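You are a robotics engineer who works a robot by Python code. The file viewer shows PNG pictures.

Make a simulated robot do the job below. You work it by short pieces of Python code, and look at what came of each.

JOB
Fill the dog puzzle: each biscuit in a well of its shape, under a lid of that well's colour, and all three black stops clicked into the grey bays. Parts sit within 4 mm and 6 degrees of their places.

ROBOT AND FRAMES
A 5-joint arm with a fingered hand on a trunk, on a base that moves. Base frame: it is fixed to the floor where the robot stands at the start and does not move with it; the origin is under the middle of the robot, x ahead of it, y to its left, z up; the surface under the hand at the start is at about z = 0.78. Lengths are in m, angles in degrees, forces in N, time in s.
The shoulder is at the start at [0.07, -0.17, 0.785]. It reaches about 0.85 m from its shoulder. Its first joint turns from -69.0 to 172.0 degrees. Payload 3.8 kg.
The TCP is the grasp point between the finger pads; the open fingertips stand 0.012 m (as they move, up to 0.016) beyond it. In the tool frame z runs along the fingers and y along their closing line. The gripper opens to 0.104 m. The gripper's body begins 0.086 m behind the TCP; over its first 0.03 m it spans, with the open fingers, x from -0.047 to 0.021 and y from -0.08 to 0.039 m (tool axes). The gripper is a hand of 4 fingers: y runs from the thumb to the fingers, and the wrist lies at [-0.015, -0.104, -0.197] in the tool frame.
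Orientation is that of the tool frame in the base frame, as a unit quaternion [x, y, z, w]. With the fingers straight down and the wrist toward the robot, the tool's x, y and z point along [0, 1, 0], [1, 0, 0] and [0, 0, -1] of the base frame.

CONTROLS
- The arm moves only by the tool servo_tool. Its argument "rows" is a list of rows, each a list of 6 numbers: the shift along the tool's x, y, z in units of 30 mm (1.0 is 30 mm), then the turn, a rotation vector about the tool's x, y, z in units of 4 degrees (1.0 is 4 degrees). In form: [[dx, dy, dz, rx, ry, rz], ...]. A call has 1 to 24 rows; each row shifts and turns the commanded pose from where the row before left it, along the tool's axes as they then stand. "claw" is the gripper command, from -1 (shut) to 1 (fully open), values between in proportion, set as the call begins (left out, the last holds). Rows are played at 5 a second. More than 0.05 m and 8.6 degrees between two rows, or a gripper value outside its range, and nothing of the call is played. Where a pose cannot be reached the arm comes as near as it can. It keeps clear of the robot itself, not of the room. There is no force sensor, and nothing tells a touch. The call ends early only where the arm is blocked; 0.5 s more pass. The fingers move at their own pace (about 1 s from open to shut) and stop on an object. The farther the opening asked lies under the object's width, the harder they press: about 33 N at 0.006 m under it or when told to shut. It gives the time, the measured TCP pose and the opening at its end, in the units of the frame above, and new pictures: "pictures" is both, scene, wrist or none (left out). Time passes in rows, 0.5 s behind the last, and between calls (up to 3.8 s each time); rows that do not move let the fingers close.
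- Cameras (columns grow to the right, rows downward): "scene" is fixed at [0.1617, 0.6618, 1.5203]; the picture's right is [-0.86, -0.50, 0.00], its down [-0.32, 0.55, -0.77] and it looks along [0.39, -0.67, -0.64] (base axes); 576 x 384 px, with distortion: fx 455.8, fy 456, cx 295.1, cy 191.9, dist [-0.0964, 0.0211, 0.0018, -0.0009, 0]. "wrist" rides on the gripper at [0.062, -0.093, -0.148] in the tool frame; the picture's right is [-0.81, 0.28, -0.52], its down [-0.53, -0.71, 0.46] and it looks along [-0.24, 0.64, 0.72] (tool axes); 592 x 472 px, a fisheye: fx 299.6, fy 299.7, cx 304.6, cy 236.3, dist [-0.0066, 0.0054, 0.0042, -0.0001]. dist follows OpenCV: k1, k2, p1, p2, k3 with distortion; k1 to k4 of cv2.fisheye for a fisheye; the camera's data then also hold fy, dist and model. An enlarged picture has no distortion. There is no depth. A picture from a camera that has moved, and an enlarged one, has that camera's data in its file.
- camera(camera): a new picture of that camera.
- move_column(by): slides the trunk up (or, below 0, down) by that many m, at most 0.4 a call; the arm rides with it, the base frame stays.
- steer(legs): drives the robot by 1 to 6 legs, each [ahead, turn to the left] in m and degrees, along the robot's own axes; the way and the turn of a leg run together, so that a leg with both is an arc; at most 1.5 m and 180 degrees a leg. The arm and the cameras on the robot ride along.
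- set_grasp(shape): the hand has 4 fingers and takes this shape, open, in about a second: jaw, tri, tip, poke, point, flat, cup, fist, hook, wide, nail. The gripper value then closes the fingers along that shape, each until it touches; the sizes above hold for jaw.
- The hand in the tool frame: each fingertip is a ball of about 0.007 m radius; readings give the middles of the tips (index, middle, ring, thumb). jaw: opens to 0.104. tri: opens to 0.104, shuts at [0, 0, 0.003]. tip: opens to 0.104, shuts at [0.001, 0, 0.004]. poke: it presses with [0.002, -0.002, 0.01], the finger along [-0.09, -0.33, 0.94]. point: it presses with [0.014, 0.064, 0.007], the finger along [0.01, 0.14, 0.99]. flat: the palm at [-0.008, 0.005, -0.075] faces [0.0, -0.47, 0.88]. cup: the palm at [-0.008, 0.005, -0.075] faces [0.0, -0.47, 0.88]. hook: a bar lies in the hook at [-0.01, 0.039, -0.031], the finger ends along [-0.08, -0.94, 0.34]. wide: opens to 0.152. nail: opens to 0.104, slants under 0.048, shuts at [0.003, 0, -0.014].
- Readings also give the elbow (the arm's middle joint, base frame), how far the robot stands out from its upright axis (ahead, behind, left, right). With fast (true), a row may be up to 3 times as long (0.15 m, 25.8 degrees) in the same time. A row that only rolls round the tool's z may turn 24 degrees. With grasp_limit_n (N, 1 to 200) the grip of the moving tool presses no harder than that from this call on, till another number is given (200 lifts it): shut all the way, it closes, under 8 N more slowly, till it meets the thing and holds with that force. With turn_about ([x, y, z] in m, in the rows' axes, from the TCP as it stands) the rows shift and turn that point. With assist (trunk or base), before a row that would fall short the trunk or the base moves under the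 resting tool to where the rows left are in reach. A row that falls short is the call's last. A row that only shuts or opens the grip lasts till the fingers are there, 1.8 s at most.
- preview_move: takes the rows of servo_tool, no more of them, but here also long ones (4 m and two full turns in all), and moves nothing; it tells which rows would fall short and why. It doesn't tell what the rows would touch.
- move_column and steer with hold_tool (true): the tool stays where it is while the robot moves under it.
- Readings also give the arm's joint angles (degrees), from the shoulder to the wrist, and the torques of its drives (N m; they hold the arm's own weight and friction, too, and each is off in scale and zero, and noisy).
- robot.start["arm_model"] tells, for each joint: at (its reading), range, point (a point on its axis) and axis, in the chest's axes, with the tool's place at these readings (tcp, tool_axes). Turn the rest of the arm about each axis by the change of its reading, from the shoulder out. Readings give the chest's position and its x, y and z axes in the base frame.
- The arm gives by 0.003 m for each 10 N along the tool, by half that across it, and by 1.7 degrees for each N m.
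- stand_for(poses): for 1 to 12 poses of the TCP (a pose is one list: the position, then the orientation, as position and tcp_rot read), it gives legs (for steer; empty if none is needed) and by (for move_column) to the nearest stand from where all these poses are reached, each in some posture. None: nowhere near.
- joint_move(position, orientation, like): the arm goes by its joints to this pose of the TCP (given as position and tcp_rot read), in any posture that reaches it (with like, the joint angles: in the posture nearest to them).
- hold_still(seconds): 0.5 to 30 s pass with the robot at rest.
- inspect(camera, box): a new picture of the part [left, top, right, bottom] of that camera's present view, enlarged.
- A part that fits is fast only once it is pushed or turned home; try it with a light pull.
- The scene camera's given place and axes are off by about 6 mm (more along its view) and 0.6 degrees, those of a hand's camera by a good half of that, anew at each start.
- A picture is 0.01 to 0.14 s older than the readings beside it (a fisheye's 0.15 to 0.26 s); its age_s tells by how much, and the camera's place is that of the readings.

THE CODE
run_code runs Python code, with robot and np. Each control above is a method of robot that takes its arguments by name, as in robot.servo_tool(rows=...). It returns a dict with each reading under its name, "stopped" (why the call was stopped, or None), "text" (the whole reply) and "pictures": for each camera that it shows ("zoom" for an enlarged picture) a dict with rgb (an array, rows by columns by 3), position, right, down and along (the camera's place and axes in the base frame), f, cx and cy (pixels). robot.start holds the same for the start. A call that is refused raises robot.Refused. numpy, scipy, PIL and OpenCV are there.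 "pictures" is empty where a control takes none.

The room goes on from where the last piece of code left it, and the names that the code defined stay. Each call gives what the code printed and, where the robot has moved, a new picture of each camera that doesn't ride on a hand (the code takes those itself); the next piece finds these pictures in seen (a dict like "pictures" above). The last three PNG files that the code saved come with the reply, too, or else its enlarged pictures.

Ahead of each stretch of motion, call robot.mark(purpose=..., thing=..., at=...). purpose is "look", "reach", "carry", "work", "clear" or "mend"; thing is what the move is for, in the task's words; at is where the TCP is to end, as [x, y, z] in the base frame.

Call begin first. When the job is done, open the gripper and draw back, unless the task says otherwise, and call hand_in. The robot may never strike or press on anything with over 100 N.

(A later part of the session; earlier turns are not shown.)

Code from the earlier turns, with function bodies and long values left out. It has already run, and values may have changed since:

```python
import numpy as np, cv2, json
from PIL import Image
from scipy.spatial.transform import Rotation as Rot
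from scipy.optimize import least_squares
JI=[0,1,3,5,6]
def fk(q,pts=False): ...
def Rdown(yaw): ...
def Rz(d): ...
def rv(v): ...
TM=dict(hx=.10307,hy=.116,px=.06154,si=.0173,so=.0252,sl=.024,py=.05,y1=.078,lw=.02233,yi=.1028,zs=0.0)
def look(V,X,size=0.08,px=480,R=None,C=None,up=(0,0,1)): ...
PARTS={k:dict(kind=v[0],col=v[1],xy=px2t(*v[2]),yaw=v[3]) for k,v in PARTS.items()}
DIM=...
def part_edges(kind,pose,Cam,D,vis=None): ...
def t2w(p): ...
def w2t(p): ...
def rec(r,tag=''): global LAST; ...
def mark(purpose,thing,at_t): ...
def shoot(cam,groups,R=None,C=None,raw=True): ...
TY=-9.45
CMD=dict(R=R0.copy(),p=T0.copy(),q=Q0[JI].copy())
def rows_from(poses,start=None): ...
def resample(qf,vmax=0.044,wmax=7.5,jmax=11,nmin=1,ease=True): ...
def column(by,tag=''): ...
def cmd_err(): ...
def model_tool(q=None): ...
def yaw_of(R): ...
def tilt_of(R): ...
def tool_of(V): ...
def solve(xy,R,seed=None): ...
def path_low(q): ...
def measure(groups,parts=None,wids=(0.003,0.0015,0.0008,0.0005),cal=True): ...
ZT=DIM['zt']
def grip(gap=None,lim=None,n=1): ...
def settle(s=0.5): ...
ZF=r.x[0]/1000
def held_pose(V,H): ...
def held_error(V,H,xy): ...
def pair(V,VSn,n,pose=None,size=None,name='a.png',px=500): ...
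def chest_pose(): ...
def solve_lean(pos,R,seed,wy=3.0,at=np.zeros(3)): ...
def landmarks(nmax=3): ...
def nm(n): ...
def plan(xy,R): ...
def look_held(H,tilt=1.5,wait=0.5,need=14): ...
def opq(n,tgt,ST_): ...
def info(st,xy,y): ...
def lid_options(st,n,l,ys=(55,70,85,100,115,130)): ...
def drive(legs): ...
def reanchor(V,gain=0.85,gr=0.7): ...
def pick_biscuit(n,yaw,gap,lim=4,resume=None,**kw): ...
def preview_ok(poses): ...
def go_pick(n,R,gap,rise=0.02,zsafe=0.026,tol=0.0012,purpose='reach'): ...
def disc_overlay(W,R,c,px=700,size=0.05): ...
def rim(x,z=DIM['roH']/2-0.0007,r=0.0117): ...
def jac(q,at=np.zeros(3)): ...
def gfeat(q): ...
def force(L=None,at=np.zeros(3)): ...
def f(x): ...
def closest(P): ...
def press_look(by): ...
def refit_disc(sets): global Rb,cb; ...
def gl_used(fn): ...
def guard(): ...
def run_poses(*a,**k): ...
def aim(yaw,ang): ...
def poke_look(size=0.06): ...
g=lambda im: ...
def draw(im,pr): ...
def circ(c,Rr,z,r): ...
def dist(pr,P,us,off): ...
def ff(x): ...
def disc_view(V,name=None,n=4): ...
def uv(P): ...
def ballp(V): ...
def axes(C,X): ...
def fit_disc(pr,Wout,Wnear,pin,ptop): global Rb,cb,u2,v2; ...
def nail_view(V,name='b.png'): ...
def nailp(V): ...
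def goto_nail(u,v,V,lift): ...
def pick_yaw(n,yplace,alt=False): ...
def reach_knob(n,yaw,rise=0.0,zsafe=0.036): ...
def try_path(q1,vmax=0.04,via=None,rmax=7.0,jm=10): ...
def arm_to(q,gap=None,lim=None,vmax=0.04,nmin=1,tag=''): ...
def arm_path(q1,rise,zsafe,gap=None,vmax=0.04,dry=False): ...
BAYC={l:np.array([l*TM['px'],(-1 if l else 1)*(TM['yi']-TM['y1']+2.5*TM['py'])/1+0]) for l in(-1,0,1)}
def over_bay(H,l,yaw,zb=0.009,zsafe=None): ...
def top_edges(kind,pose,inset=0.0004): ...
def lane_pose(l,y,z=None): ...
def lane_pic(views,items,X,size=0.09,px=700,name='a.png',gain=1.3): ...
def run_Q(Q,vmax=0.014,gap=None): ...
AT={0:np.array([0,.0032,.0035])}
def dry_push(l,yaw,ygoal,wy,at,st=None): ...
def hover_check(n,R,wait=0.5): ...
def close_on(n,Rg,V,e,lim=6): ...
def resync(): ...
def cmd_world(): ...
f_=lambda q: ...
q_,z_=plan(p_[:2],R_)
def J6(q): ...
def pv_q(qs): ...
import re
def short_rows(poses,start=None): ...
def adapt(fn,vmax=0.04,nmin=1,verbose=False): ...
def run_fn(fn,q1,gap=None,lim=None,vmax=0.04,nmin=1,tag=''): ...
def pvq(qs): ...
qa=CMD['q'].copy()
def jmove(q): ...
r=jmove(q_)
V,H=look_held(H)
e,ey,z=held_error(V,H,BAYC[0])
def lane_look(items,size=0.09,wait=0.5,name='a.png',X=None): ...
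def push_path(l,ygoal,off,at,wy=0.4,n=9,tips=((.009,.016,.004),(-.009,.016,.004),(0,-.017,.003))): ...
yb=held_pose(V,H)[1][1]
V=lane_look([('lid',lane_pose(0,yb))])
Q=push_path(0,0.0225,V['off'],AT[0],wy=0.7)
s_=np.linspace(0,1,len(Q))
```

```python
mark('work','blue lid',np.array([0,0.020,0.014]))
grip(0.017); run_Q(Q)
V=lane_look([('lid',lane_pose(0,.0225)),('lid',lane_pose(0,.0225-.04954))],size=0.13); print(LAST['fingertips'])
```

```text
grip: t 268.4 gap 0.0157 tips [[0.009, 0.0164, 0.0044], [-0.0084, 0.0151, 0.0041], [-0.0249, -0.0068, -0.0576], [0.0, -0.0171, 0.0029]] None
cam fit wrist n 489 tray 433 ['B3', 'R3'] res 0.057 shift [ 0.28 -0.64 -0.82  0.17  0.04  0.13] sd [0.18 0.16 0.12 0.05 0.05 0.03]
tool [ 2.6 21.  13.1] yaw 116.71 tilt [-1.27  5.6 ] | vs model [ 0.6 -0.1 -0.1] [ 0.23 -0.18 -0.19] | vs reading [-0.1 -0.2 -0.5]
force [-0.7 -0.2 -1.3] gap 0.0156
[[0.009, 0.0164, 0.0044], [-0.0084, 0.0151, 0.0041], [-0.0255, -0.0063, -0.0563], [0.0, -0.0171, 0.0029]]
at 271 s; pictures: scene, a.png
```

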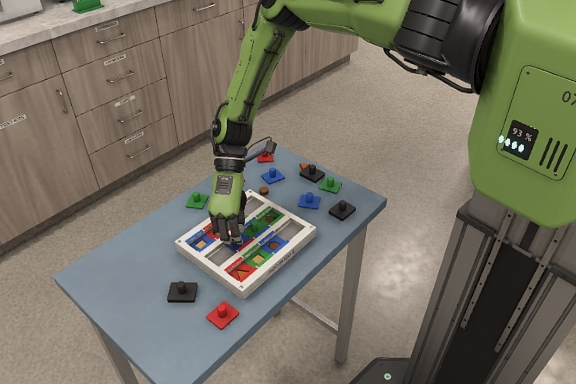

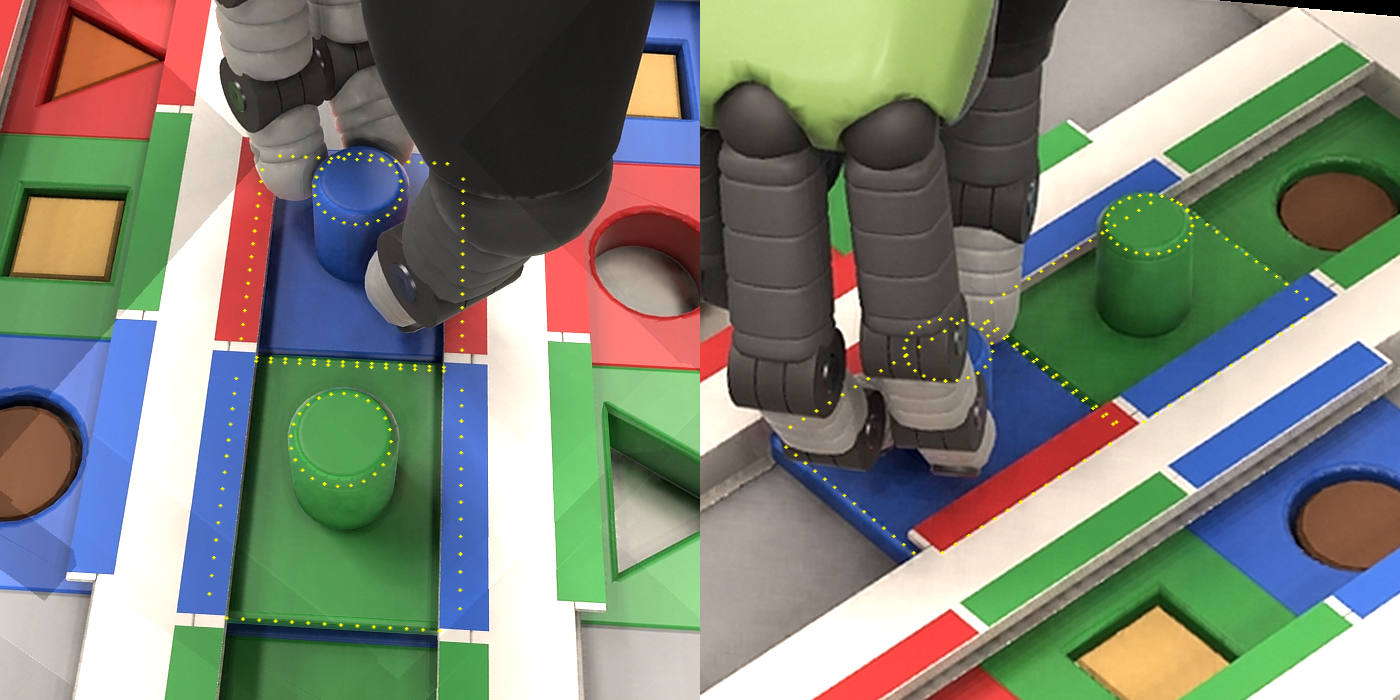

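```python
def resync():
    Rw,pw,_=cmd_world(); Rc,pc=chest_pose(); CMD['p']=Rc.T@(w2t(pw)-pc); CMD['R']=Rc.T@Rz(TY).T@Rw
    CMD['q']=least_squares(lambda q:np.r_[(fk(q)[0]-CMD['p'])*1000,3*np.degrees(Rot.from_matrix(fk(q)[1]@CMD['R'].T).as_rotvec())],np.array(LAST['joint angles'])[JI]).x
def rows_plan(fn,vmax,nmin=1):
    """rows that the preview passes, with a margin; None if there are none of a fair length"""
    res=[]
    for k in(1,.8,.64,.5):
        QS=resample(fn,vmax*k,7*max(k,.6),10*max(k,.5),nmin)
        if len(QS)==1: return QS
        if len(QS)<=24 and not short_rows([fk(q) for q in QS])[0]: return QS
    return None
def run_fn(fn,q1,gap=None,lim=None,vmax=0.04,nmin=1,tag=''):
    QS=rows_plan(fn,vmax,nmin); assert QS is not None,'no rows'
    return run_poses([fk(u) for u in QS],q1,gap,lim,tag)
def travel(xy,R,rise,zsafe,gap=None,purpose=None):
    q,z=plan(xy,R); z0=model_tool()[1][2]
    if z<zsafe:
        if gap is not None: grip(gap)
        column(max(zsafe-z,rise,zsafe-path_low(q)))
        if purpose: mark(*purpose)
    else:
        if purpose: mark(*purpose)
        if rise>0:
            Ra,A=model_tool(); Q=[CMD['q'].copy()]
            for u in np.linspace(0,1,5)[1:]: Q.append(solve_lean(A+[0,0,rise*u],Ra,Q[-1],wy=0.6))
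            lean=np.degrees(np.arccos(-model_tool(Q[-1])[0][2,2])); s=np.linspace(0,1,5)
            QS=rows_plan(lambda u:np.array([np.interp(u,s,np.array(Q)[:,j]) for j in range(5)]),0.02) if lean<13 else None
            if QS is not None: run_poses([fk(u) for u in QS],Q[-1],gap)
            else:
                if gap is not None: grip(gap)
                column(rise)
        elif gap is not None: grip(gap)
    q,z=plan(xy,R); low=path_low(q); need=min(zsafe,z,model_tool()[1][2])-0.002
    if low<need: column(need+0.002-low); q,z=plan(xy,R)
    jmove(q); return z
PARTS['B1'].update(lane=0)
mark('clear','blue lid',V['pt']+[0,0,0.024])
Rg,V,e,dz=reach_knob('R3',pick_yaw('R3',80),rise=0.023)
VSn=shoot('scene',[(V['pt'],96)],raw=False); pair(V,VSn,'R3')
```

```text
cam fit wrist n 185 tray 218 [] res 0.040 shift [-1.09 -0.23 -0.45  0.01 -0.14 -0.08] sd [0.34 0.92 0.51 0.2  0.1  0.04]
tool [-101.3  166.6  101.6] yaw 79.93 tilt [-0.11 -0.02] | vs model [-1.  -1.  -0.1] [-0.11 -0.02 -0.23] | vs reading [-0.6 -0.3 -0.3]
   R3 wrist [88] moved [ 0.3  -0.83 -0.03] res 0.03
to go [0.9 0.6] in tool axes [-0.8  0.8]
cam fit wrist n 153 tray 167 ['K1'] res 0.028 shift [ 0.   -1.38 -0.25  0.17 -0.01  0.03] sd [0.16 0.54 0.5  0.18 0.09 0.04]
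tool [-101.1  167.7   -3.9] yaw 80.15 tilt [0.06 0.1 ] | vs model [-0.8  0.1 -0.1] [ 0.05  0.1  -0.01] | vs reading [-0.  -0.9  0. ]
   R3 wrist [35] moved [ 0.12 -0.82  0.91] res 0.07
to go [ 0.6 -0.4] in tool axes [-0.7 -0.3]
dz -0.1 [[0.0084, 0.02, 0.0043], [-0.0079, 0.0189, 0.004], [-0.0255, -0.0063, -0.0563], [-0.0006, -0.0207, 0.0016]]
at 277 s; pictures: scene, a.png
```

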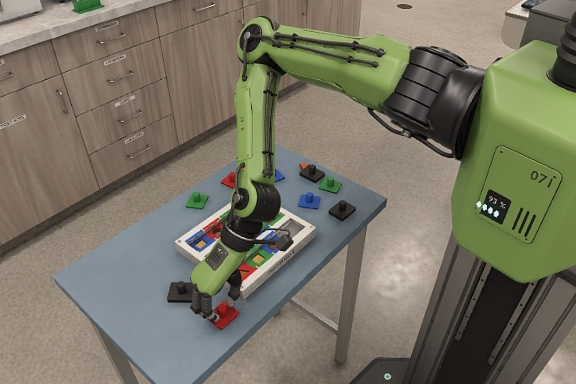

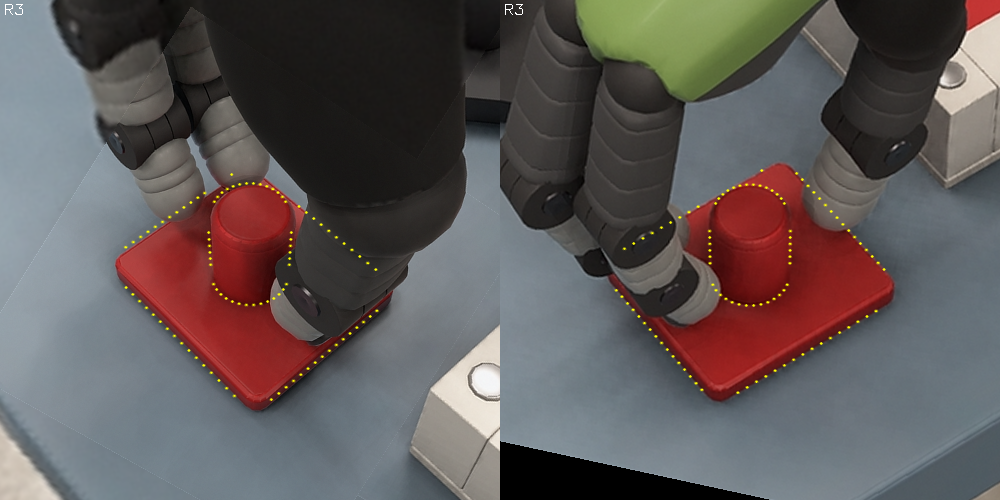

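```python
V,H=close_on('R3',Rg,V,e)
BAYC[0]=np.array([0,0.0762])
V,H,e,ey,z=over_bay(H,0,80,zb=0.010)
```

```text
grip: t 278.8 gap 0.009 tips [[0.0088, 0.0128, 0.0044], [-0.0082, 0.0139, 0.0033], [-0.0249, -0.0076, -0.0604], [0.0, -0.0127, 0.0025]] None
cam fit wrist n 153 tray 168 ['K1'] res 0.025 shift [-0.36 -1.45 -0.26  0.18 -0.12  0.02] sd [0.16 0.54 0.51 0.18 0.1  0.04]
tool [-101.1  167.6   -4. ] yaw 80.14 tilt [0.06 0.11] | vs model [-0.8 -0.  -0.1] [ 0.06  0.12 -0.02] | vs reading [-0.1 -1.   0.1]
gap 0.0104 [[0.0088, 0.0128, 0.0044], [-0.0082, 0.0139, 0.0033], [0.0, -0.0127, 0.0025]]
held R3 n [39, 52] good 90 res 0.027 t [-1.46  2.14 23.96] change [-0.99  1.33  0.46 -0.31 -0.46  2.97] sd [0.11 0.14 0.17 0.49 0.53 0.37]
yaw 82.0
cam fit wrist n 448 tray 354 ['G2', 'K1'] res 0.043 shift [-0.97 -0.46 -0.5   0.3  -0.08 -0.11] sd [0.17 0.22 0.15 0.06 0.05 0.02]
tool [-2.  73.7 33.8] yaw 81.88 tilt [0.07 0.04] | vs model [-0.7 -0.8 -0.1] [ 0.06  0.04 -0.16] | vs reading [-0.6  0.2  0. ]
held R3 n [48, 48] good 91 res 0.033 t [-2.13  1.57 23.89] change [-0.67 -0.57 -0.07  1.41 -0.53 -2.24] sd [0.14 0.13 0.15 0.52 0.62 0.42]
part [ 0.35 74.93  9.95] to go [-0.35  1.27] yaw -2.08 tilt [-0.9  1.2]
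at 284 s; pictures: scene, a.png
```

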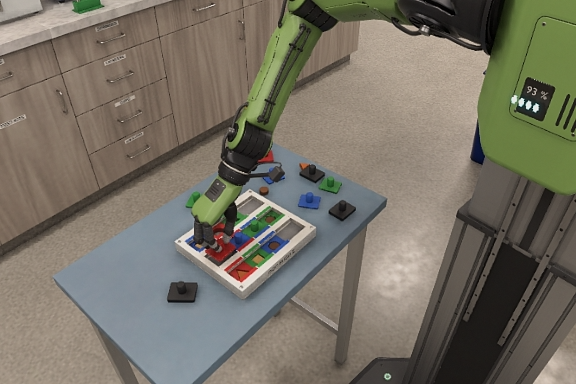

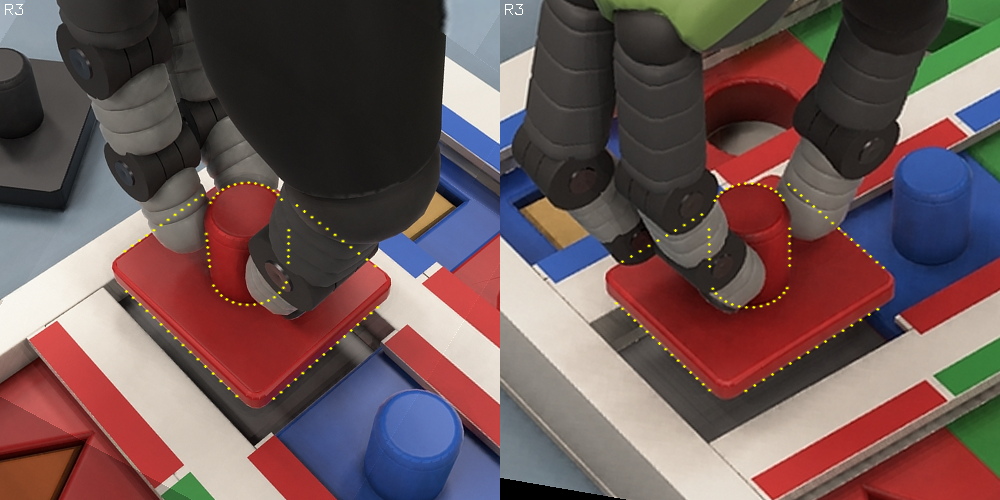

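```python
def adjust(e,ey,gain=0.85,zmin=None):
    Rm,pm=model_tool(); q,z=solve(pm[:2]+gain*np.array(e),Rz(ey)@Rm,seed=CMD['q'])
    if abs(z-pm[2])>0.005: q=solve_lean(np.r_[pm[:2]+gain*np.array(e),pm[2]+np.clip(z-pm[2],-.004,.004)],Rz(ey)@Rm,CMD['q'])
    arm_to(q,vmax=0.012)
def align(V,H,e,ey,z,l,tx=0.00045,ty=0.0016,ta=0.8,tries=3):
    for _ in range(tries):
        if abs(e[0])+0.024*np.radians(abs(ey))<tx+0.00025 and abs(e[0])<tx and abs(e[1])<ty and abs(ey)<ta: break
        adjust(e,ey); V,H=look_held(H); e,ey,z=held_error(V,H,BAYC[l])
    return V,H,e,ey,z
V,H,e,ey,z=align(V,H,e,ey,z,0)
assert abs(e[0])<0.0006 and abs(ey)<1
yb=held_pose(V,H)[1][1]
column(ZF+0.001-z); V=lane_look([('lid',lane_pose(0,yb))]); print(held_pose(V,H)[1]*1000)
Q=push_path(0,0.0215,V['off'],AT[0],wy=0.25)
```

```text
cam fit wrist n 446 tray 351 ['G2', 'K1'] res 0.054 shift [-1.54 -1.5  -0.1   0.03 -0.18 -0.06] sd [0.17 0.28 0.17 0.08 0.05 0.03]
tool [-2.6 74.8 32.6] yaw 79.84 tilt [0.03 0.05] | vs model [-1.  -0.8  0. ] [ 0.02  0.05 -0.12] | vs reading [-1.  -1.5  0.2]
held R3 n [47, 48] good 93 res 0.049 t [-2.24  1.55 24.  ] change [-0.11 -0.02  0.11  0.35 -0.15  0.16] sd [0.15 0.12 0.15 0.46 0.63 0.43]
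part [-0.14 75.92  8.58] to go [0.14 0.28] yaw 0.13 tilt [-1.   1.7]
cam fit wrist n 430 tray 338 ['G2', 'K1'] res 0.049 shift [-1.48  0.77  0.26 -0.02 -0.05 -0.  ] sd [0.15 0.2  0.15 0.07 0.05 0.02]
tool [-2.  75.6 14.2] yaw 79.89 tilt [-0.02  0.06] | vs model [-0.5  0.  -0.3] [-0.03  0.07 -0.07] | vs reading [-1.3  0.7  0.3]
force [-0.2 -5.   8.7] gap 0.0096
[ 0.4309 76.7351 -9.8087]
push: yaw 80.0 -> 100.6 tilt [-1.5  1.9] q [-60.  69.  87.  15.  56.] from [-1.5 78.8 10.7] rise 0.0
at 286 s; pictures: scene, a.png
```

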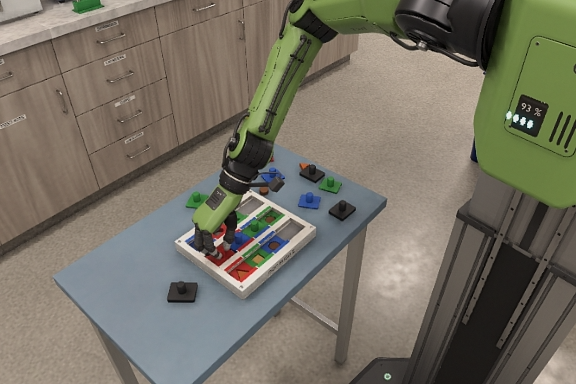

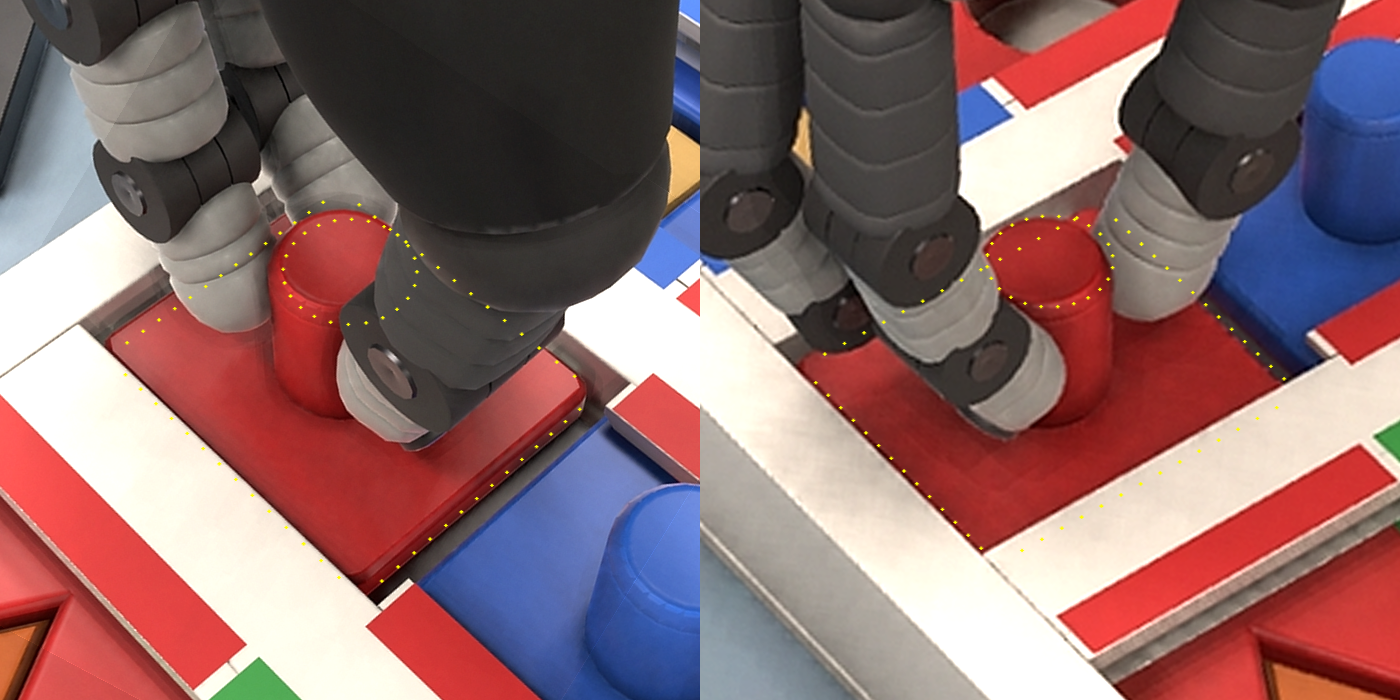

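```python
Q=push_path(0,0.0214,V['off'],AT[0],wy=0.25)
mark('work','red lid',np.array([0,0.019,0.014]))
grip(0.017); run_Q(Q)
def lane_items(l,y3=0.0215): 
    sg=1 if l==0 else -1; return [('lid',lane_pose(l,sg*(y3-i*0.04954))) for i in range(3)]
V=lane_look(lane_items(0),size=0.17); print(LAST['fingertips'])
```

```text
push: yaw 80.0 -> 100.6 tilt [-1.5  1.9] q [-60.  69.  87.  15.  56.] from [-1.5 78.8 10.7] rise 0.0
grip: t 287.4 gap 0.0144 tips [[0.0091, 0.0163, 0.0038], [-0.0091, 0.0149, 0.0035], [-0.0261, -0.0075, -0.0573], [-0.0002, -0.0172, 0.004]] None
cam fit wrist n 480 tray 428 ['G2'] res 0.047 shift [-0.77 -0.71  0.55  0.09 -0.05  0.03] sd [0.2  0.22 0.13 0.07 0.06 0.02]
tool [ 1.7 17.9 14.9] yaw 100.43 tilt [-1.52  1.88] | vs model [ 0.6 -0.4  0.4] [-0.    0.02 -0.22] | vs reading [-0.7 -0.4  0.7]
force [-0.4 -0.  -2.2] gap 0.0174
[[0.0091, 0.0163, 0.0038], [-0.0091, 0.0149, 0.0035], [-0.0257, -0.0064, -0.0551], [-0.0001, -0.0157, 0.0027]]
at 290 s; pictures: scene, a.png
```

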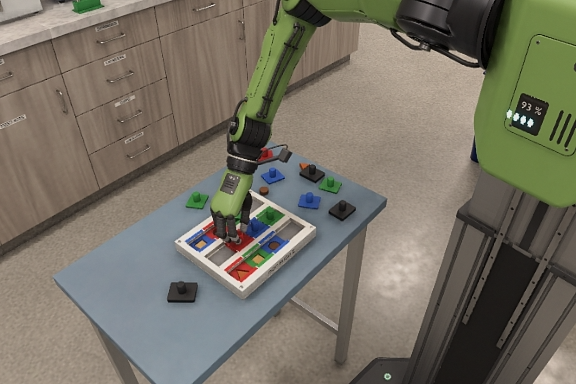

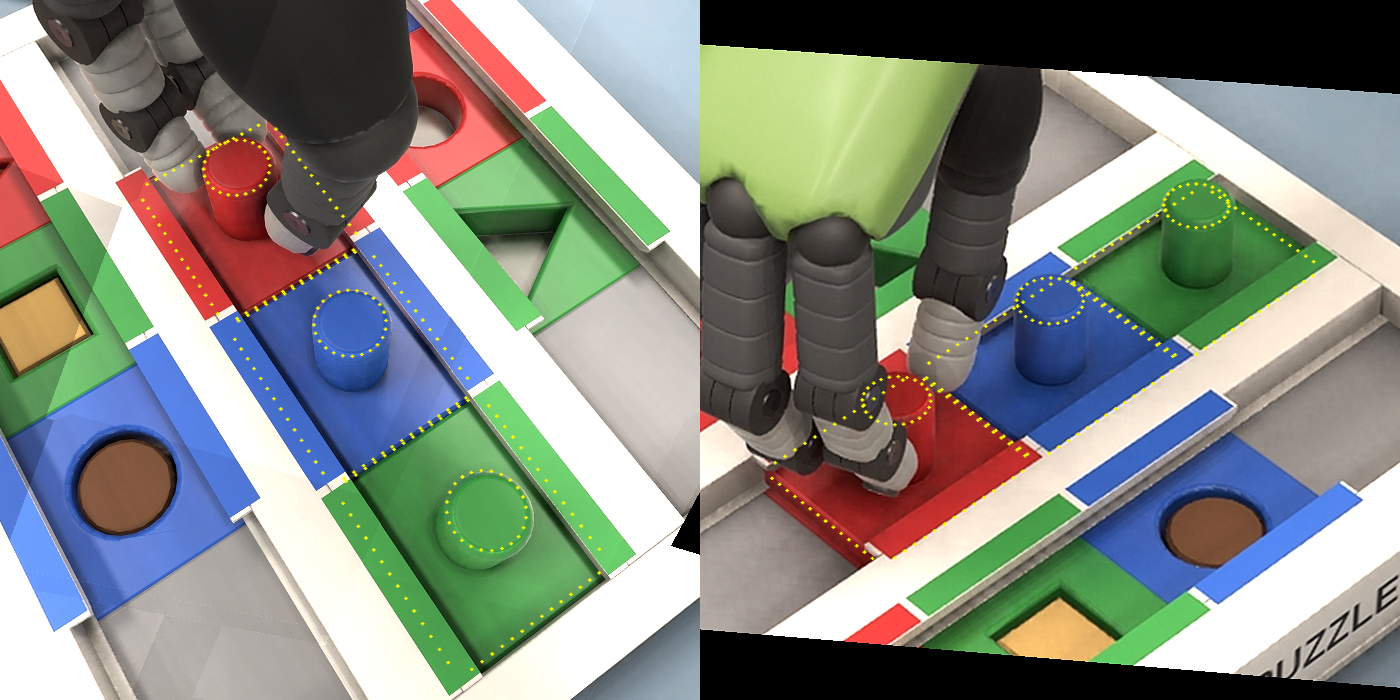

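```python
PARTS['R3'].update(lane=0)
mark('clear','red lid',V['pt']+[0,0,0.024])
Rg,V,e,dz=reach_knob('K1',pick_yaw('K1',108),rise=0.023)
def stop_pic(V,pose,n,name='a.png',size=0.085,px=800,gam=0.55,nrep=3):
    out=[]; P=part_edges('stop',pose,V['C'],DIM)[0]
    for cam in('wrist','scene'):
        Ws=[shoot('wrist',[(P,98)],R=V['R'],C=V['C'],raw=False) if cam=='wrist' else shoot('scene',[(P,96)],raw=False) for _ in range(nrep)]
        X=pose[1]+[0,0,.008]; acc=np.mean([look(W,X,size,px)[0].astype(float) for W in Ws],0); pr=look(Ws[0],X,size,px)[1]
        im=np.clip(255*(acc/200)**gam,0,255).astype(np.uint8); Pe,_,K,_=part_edges('stop',pose,Ws[0]['C'],DIM)
        for u in pr(Pe[K!='x']): cv2.circle(im,(int(round(u[0]*16)),int(round(u[1]*16))),14,(255,255,0),-1,cv2.LINE_AA,4)
        out.append(im)
    Image.fromarray(np.hstack(out)).save(name)
stop_pic(V,(Rz(V['part'][1]),np.r_[V['part'][0],ZT]),'K1')
```

```text
cam fit wrist n 255 tray 205 ['G2'] res 0.084 shift [-1.54  0.22 -1.04 -0.15 -0.29 -0.03] sd [0.5  1.01 0.39 0.22 0.11 0.04]
tool [ -2.1 184.3 114.9] yaw 58.35 tilt [-0.26 -0.27] | vs model [-1.6  0.5 -0.6] [-0.26 -0.26  0.04] | vs reading [-0.8 -0.2 -0.7]
   K1 wrist [40] moved [-0.1  -0.44  0.  ] res 0.07
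to go [ 0.9 -0.8] in tool axes [-1.2 -0.2]
cam fit wrist n 199 tray 156 ['G2'] res 0.064 shift [-1.73 -0.46  0.05  0.22 -0.29  0.07] sd [0.32 0.56 0.36 0.22 0.12 0.04]
tool [ -1.5 183.7   0.2] yaw 58.45 tilt [ 0.11 -0.27] | vs model [-1.1 -0.2 -0. ] [ 0.1  -0.27  0.14] | vs reading [-1.   0.2  0.8]
   K1 wrist [29] moved [ 0.28 -0.49 -0.62] res 0.09
to go [ 0.8 -0.2] in tool axes [-0.7  0.2]
dz -0.6 [[0.0083, 0.02, 0.0044], [-0.009, 0.0196, 0.0041], [-0.0257, -0.0064, -0.0551], [-0.0004, -0.0196, 0.0031]]
at 295 s; pictures: scene, a.png
```

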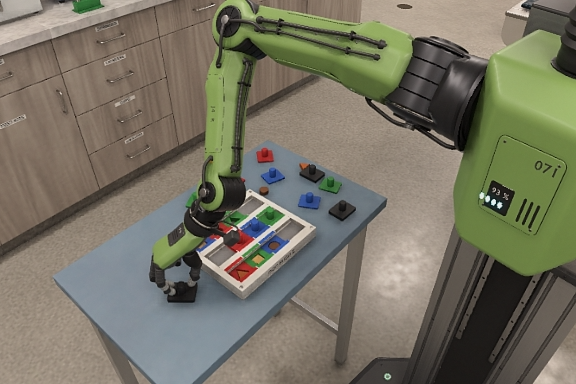

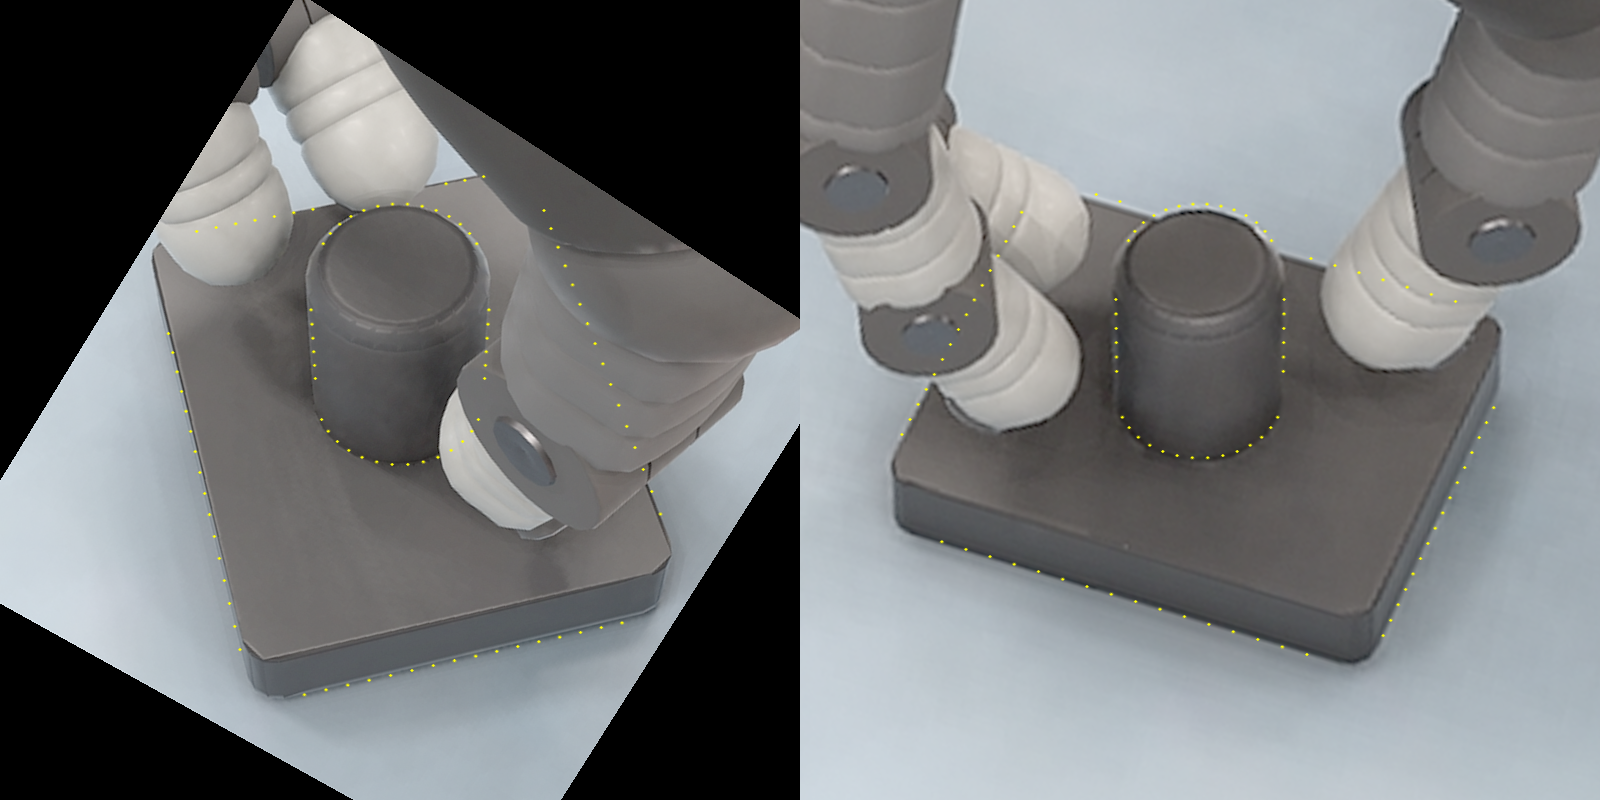

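```python
V,H=close_on('K1',Rg,V,e,lim=8)
BAYC[0]=np.array([0,0.0757])
V,H,e,ey,z=over_bay(H,0,108,zb=0.009)
stop_pic(V,held_pose(V,H),'K1',name='b.png',size=0.1)
```

```text
grip: t 296.6 gap 0.0097 tips [[0.0091, 0.0115, 0.0032], [-0.0089, 0.0122, 0.0046], [-0.0246, -0.0072, -0.057], [-0.0005, -0.0145, 0.0027]] None
cam fit wrist n 203 tray 156 ['G2'] res 0.071 shift [-0.92 -0.79 -1.18  0.1  -0.27  0.07] sd [0.37 0.64 0.4  0.25 0.13 0.04]
tool [ -1.4 183.5  -0.1] yaw 58.44 tilt [-0.01 -0.25] | vs model [-0.9 -0.3 -0.3] [-0.02 -0.24  0.14] | vs reading [-0.3 -0.4 -0.6]
gap 0.0092 [[0.0105, 0.0095, 0.004], [-0.0088, 0.0112, 0.0044], [-0.0005, -0.0145, 0.0027]]
held K1 n [32, 40] good 61 res 0.047 t [-1.02  0.78 27.49] change [-0.79 -0.41  0.15  0.69 -0.23 -2.21] sd [0.15 0.17 0.3  0.74 0.75 0.48]
yaw 106.5
cam fit wrist n 423 tray 423 [] res 0.033 shift [-0.17 -1.15 -0.89  0.05 -0.07  0.14] sd [0.2  0.25 0.12 0.08 0.06 0.02]
tool [-0.7 74.6 36.3] yaw 106.37 tilt [0.25 0.09] | vs model [-0.3 -0.5 -0.2] [ 0.25  0.1  -0.17] | vs reading [-0.3 -0.9 -0.7]
held K1 n [18, 28] good 38 res 0.075 t [-1.64  0.33 27.51] change [-0.62 -0.45  0.02 -1.65 -0.54  0.58] sd [0.11 0.2  0.33 0.92 1.23 0.44]
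part [ 0.7  75.51  8.74] to go [-0.7   0.19] yaw 0.75 tilt [-0.2 -1.2]
at 302 s; pictures: scene, a.png, b.png
```

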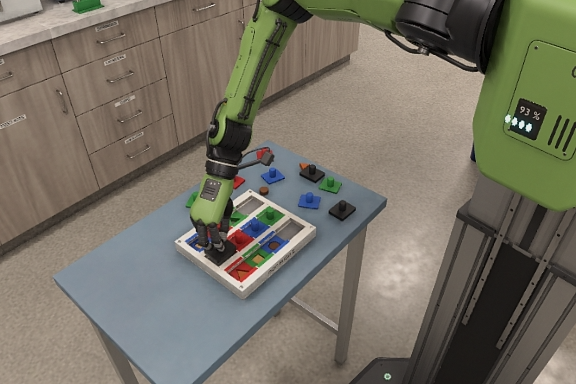

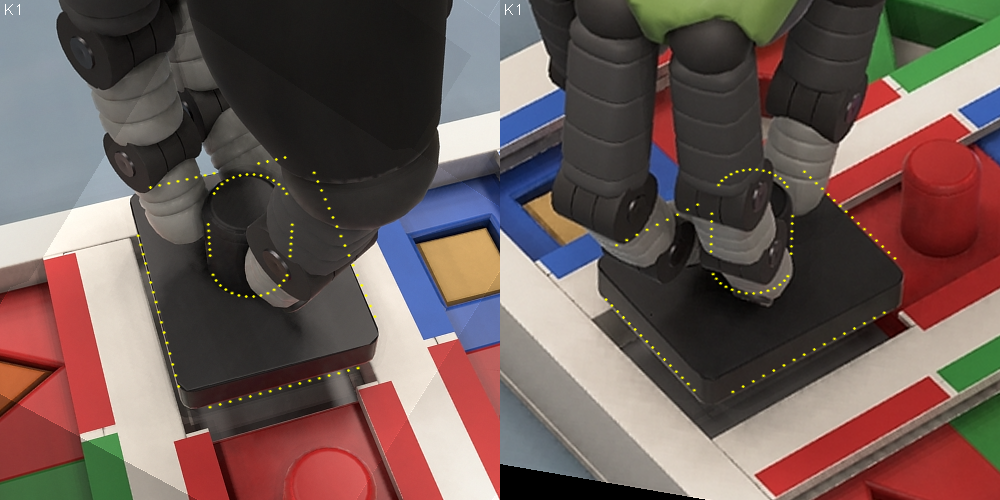

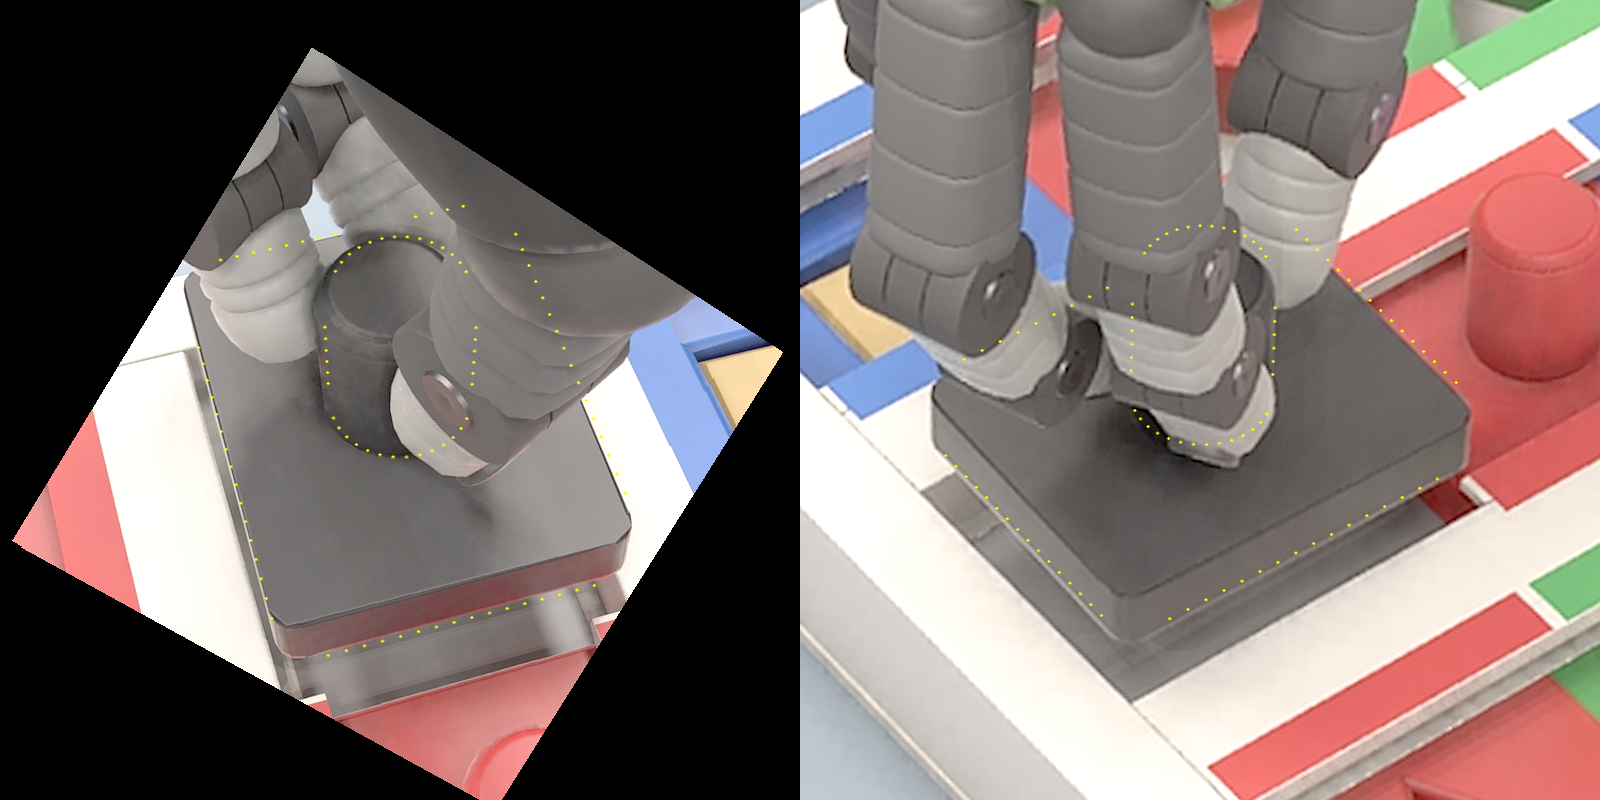

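```python
def stop_views(V,pose,size=0.085,px=1100,gam=0.55,nrep=3):
    out=[]; P=part_edges('stop',pose,V['C'],DIM)[0]; X=pose[1]+[0,0,.008]
    for cam in('wrist','scene'):
        Ws=[shoot('wrist',[(P,98)],R=V['R'],C=V['C'],raw=False) if cam=='wrist' else shoot('scene',[(P,96)],raw=False) for _ in range(nrep)]
        acc=np.mean([look(W,X,size,px)[0].astype(float) for W in Ws],0); pr=look(Ws[0],X,size,px)[1]
        out.append((np.clip(255*(acc/200)**gam,0,255),pr,Ws[0]['C']))
    return out
SV=stop_views(V,held_pose(V,H))
Image.fromarray(SV[0][0].astype(np.uint8)).save('a.png'); Image.fromarray(SV[1][0].astype(np.uint8)).save('b.png')
```

```text
at 302 s; pictures: a.png, b.png
```

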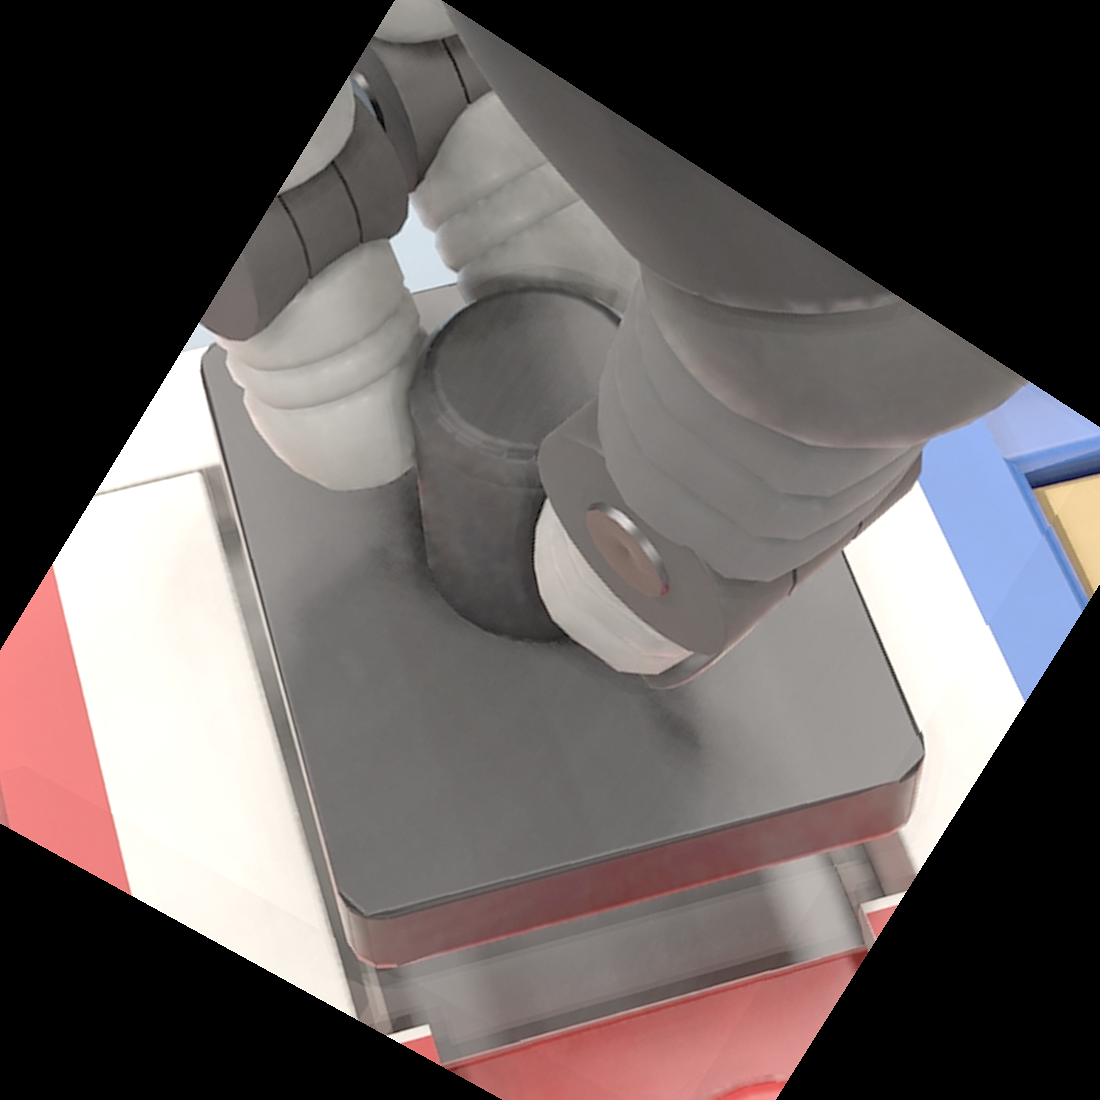

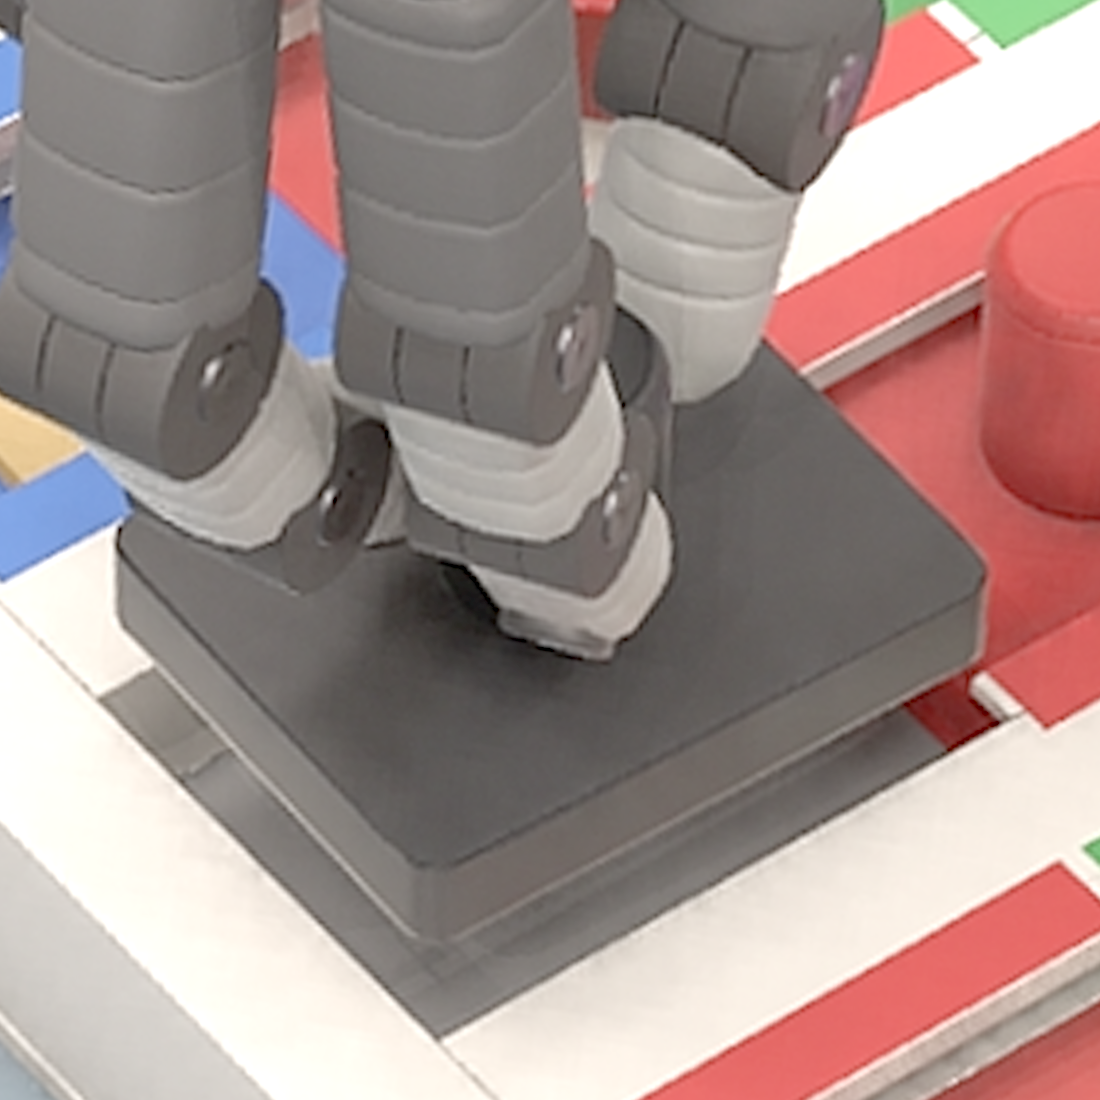

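```python
SD_={'L':0.0549,'W':0.0442}
def fit_stop(SV,pose,ptsW,ptsS,free=True):
    R_,t_=pose; s=np.linspace(-1,1,600)
    def edges(x):
        a,b=x[6]/2000,x[7]/2000; h=DIM['stopH']
        P=np.vstack([np.c_[a*s,b+0*s],np.c_[a*s,-b+0*s],np.c_[a+0*s,b*s],np.c_[-a+0*s,b*s]]); P=np.c_[P,np.full(len(P),h)]
        return P@(rv(x[3:6])@R_).T+t_+x[:3]/1000
    def seg_d(U,us):
        out=[]
        for u in np.array(us,float):
            i=np.linalg.norm(U-u,axis=1).argmin(); j=i+1 if (i+1)%600 else i-1; t=U[j]-U[i] if j>i else U[i]-U[j]; t=t/np.linalg.norm(t); out.append(t[0]*(u-U[i])[1]-t[1]*(u-U[i])[0])
        return np.array(out)
    def f(x):
        P=edges(x); return np.r_[seg_d(SV[0][1](P),ptsW)/2,seg_d(SV[1][1](P),ptsS)/4,x[2]/0.7,x[3:5]/2,(x[6]-SD_['L']*1000)/(0.5 if free else .05),(x[7]-SD_['W']*1000)/(0.5 if free else .05)]
    r=least_squares(f,np.r_[np.zeros(6),SD_['L']*1000,SD_['W']*1000],diff_step=None,x_scale=1); x=r.x
    sd=np.sqrt(np.diag(np.linalg.inv(r.jac.T@r.jac))); print('change',np.round(x,2),'sd',np.round(sd,2),'res',np.round(np.abs(r.fun).max(),1))
    return (rv(x[3:6])@R_,t_+x[:3]/1000),x
def set_held(V,H,pose):
    Rt,pt=tool_of(V); return dict(H,R=Rt.T@pose[0],t=Rt.T@(pose[1]-pt))
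ps,x_=fit_stop(SV,held_pose(V,H),[(202,372),(222,450),(262,608),(300,752),(338,895),(385,918),(520,882),(700,833),(897,782),(843,552),(880,640),(920,735),(415,292),(455,283)],
   [(122,556),(230,670),(330,775),(408,860),(455,864),(600,788),(800,686),(975,596),(768,342),(870,443),(980,555)])
H2=set_held(V,H,ps); print(H2['t']*1000); held_error(V,H2,BAYC[0])
# where the bay's rim shows in the same pictures
out=[]
for im,pr,C in SV:
    im=im.astype(np.uint8).copy(); s=np.linspace(0,1,40); y0,y1=2.5*TM['py']-TM['y1'],TM['yi']; w=TM['lw']
    B=np.vstack([np.c_[w+0*s,y0+(y1-y0)*s,0*s],np.c_[-w+0*s,y0+(y1-y0)*s,0*s],np.c_[-w+2*w*s,y1+0*s,0*s],np.c_[-w+2*w*s,y0+0*s,0*s]])
    for u in pr(B): cv2.circle(im,(int(u[0]),int(u[1])),2,(0,0,255),-1)
    a,b,h=x_[6]/2000,x_[7]/2000,DIM['stopH']; s=s*2-1
    for u in pr(np.vstack([np.c_[a*s,b+0*s,h+0*s],np.c_[a*s,-b+0*s,h+0*s],np.c_[a+0*s,b*s,h+0*s],np.c_[-a+0*s,b*s,h+0*s]])@ps[0].T+ps[1]): cv2.circle(im,(int(u[0]),int(u[1])),2,(255,255,0),-1)
    out.append(im)
Image.fromarray(np.hstack(out)).save('a.png')
```

```text
change [-0.18  0.42 -0.71 -0.76 -1.59 -0.5  54.63 44.  ] sd [0.08 0.1  0.13 0.26 0.47 0.17 0.15 0.13] res 1.0
[-1.5873  0.7785 28.2226]
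part [ 0.52 75.93  8.03] to go [-0.52 -0.23] yaw 1.23 tilt [-1.8 -0.4]
at 302 s; pictures: none, as the robot has not moved
```

```python
Image.fromarray(np.hstack(out)).resize((1700,850),Image.LANCZOS).save('c.png')
```

```text
at 302 s; pictures: c.png
```

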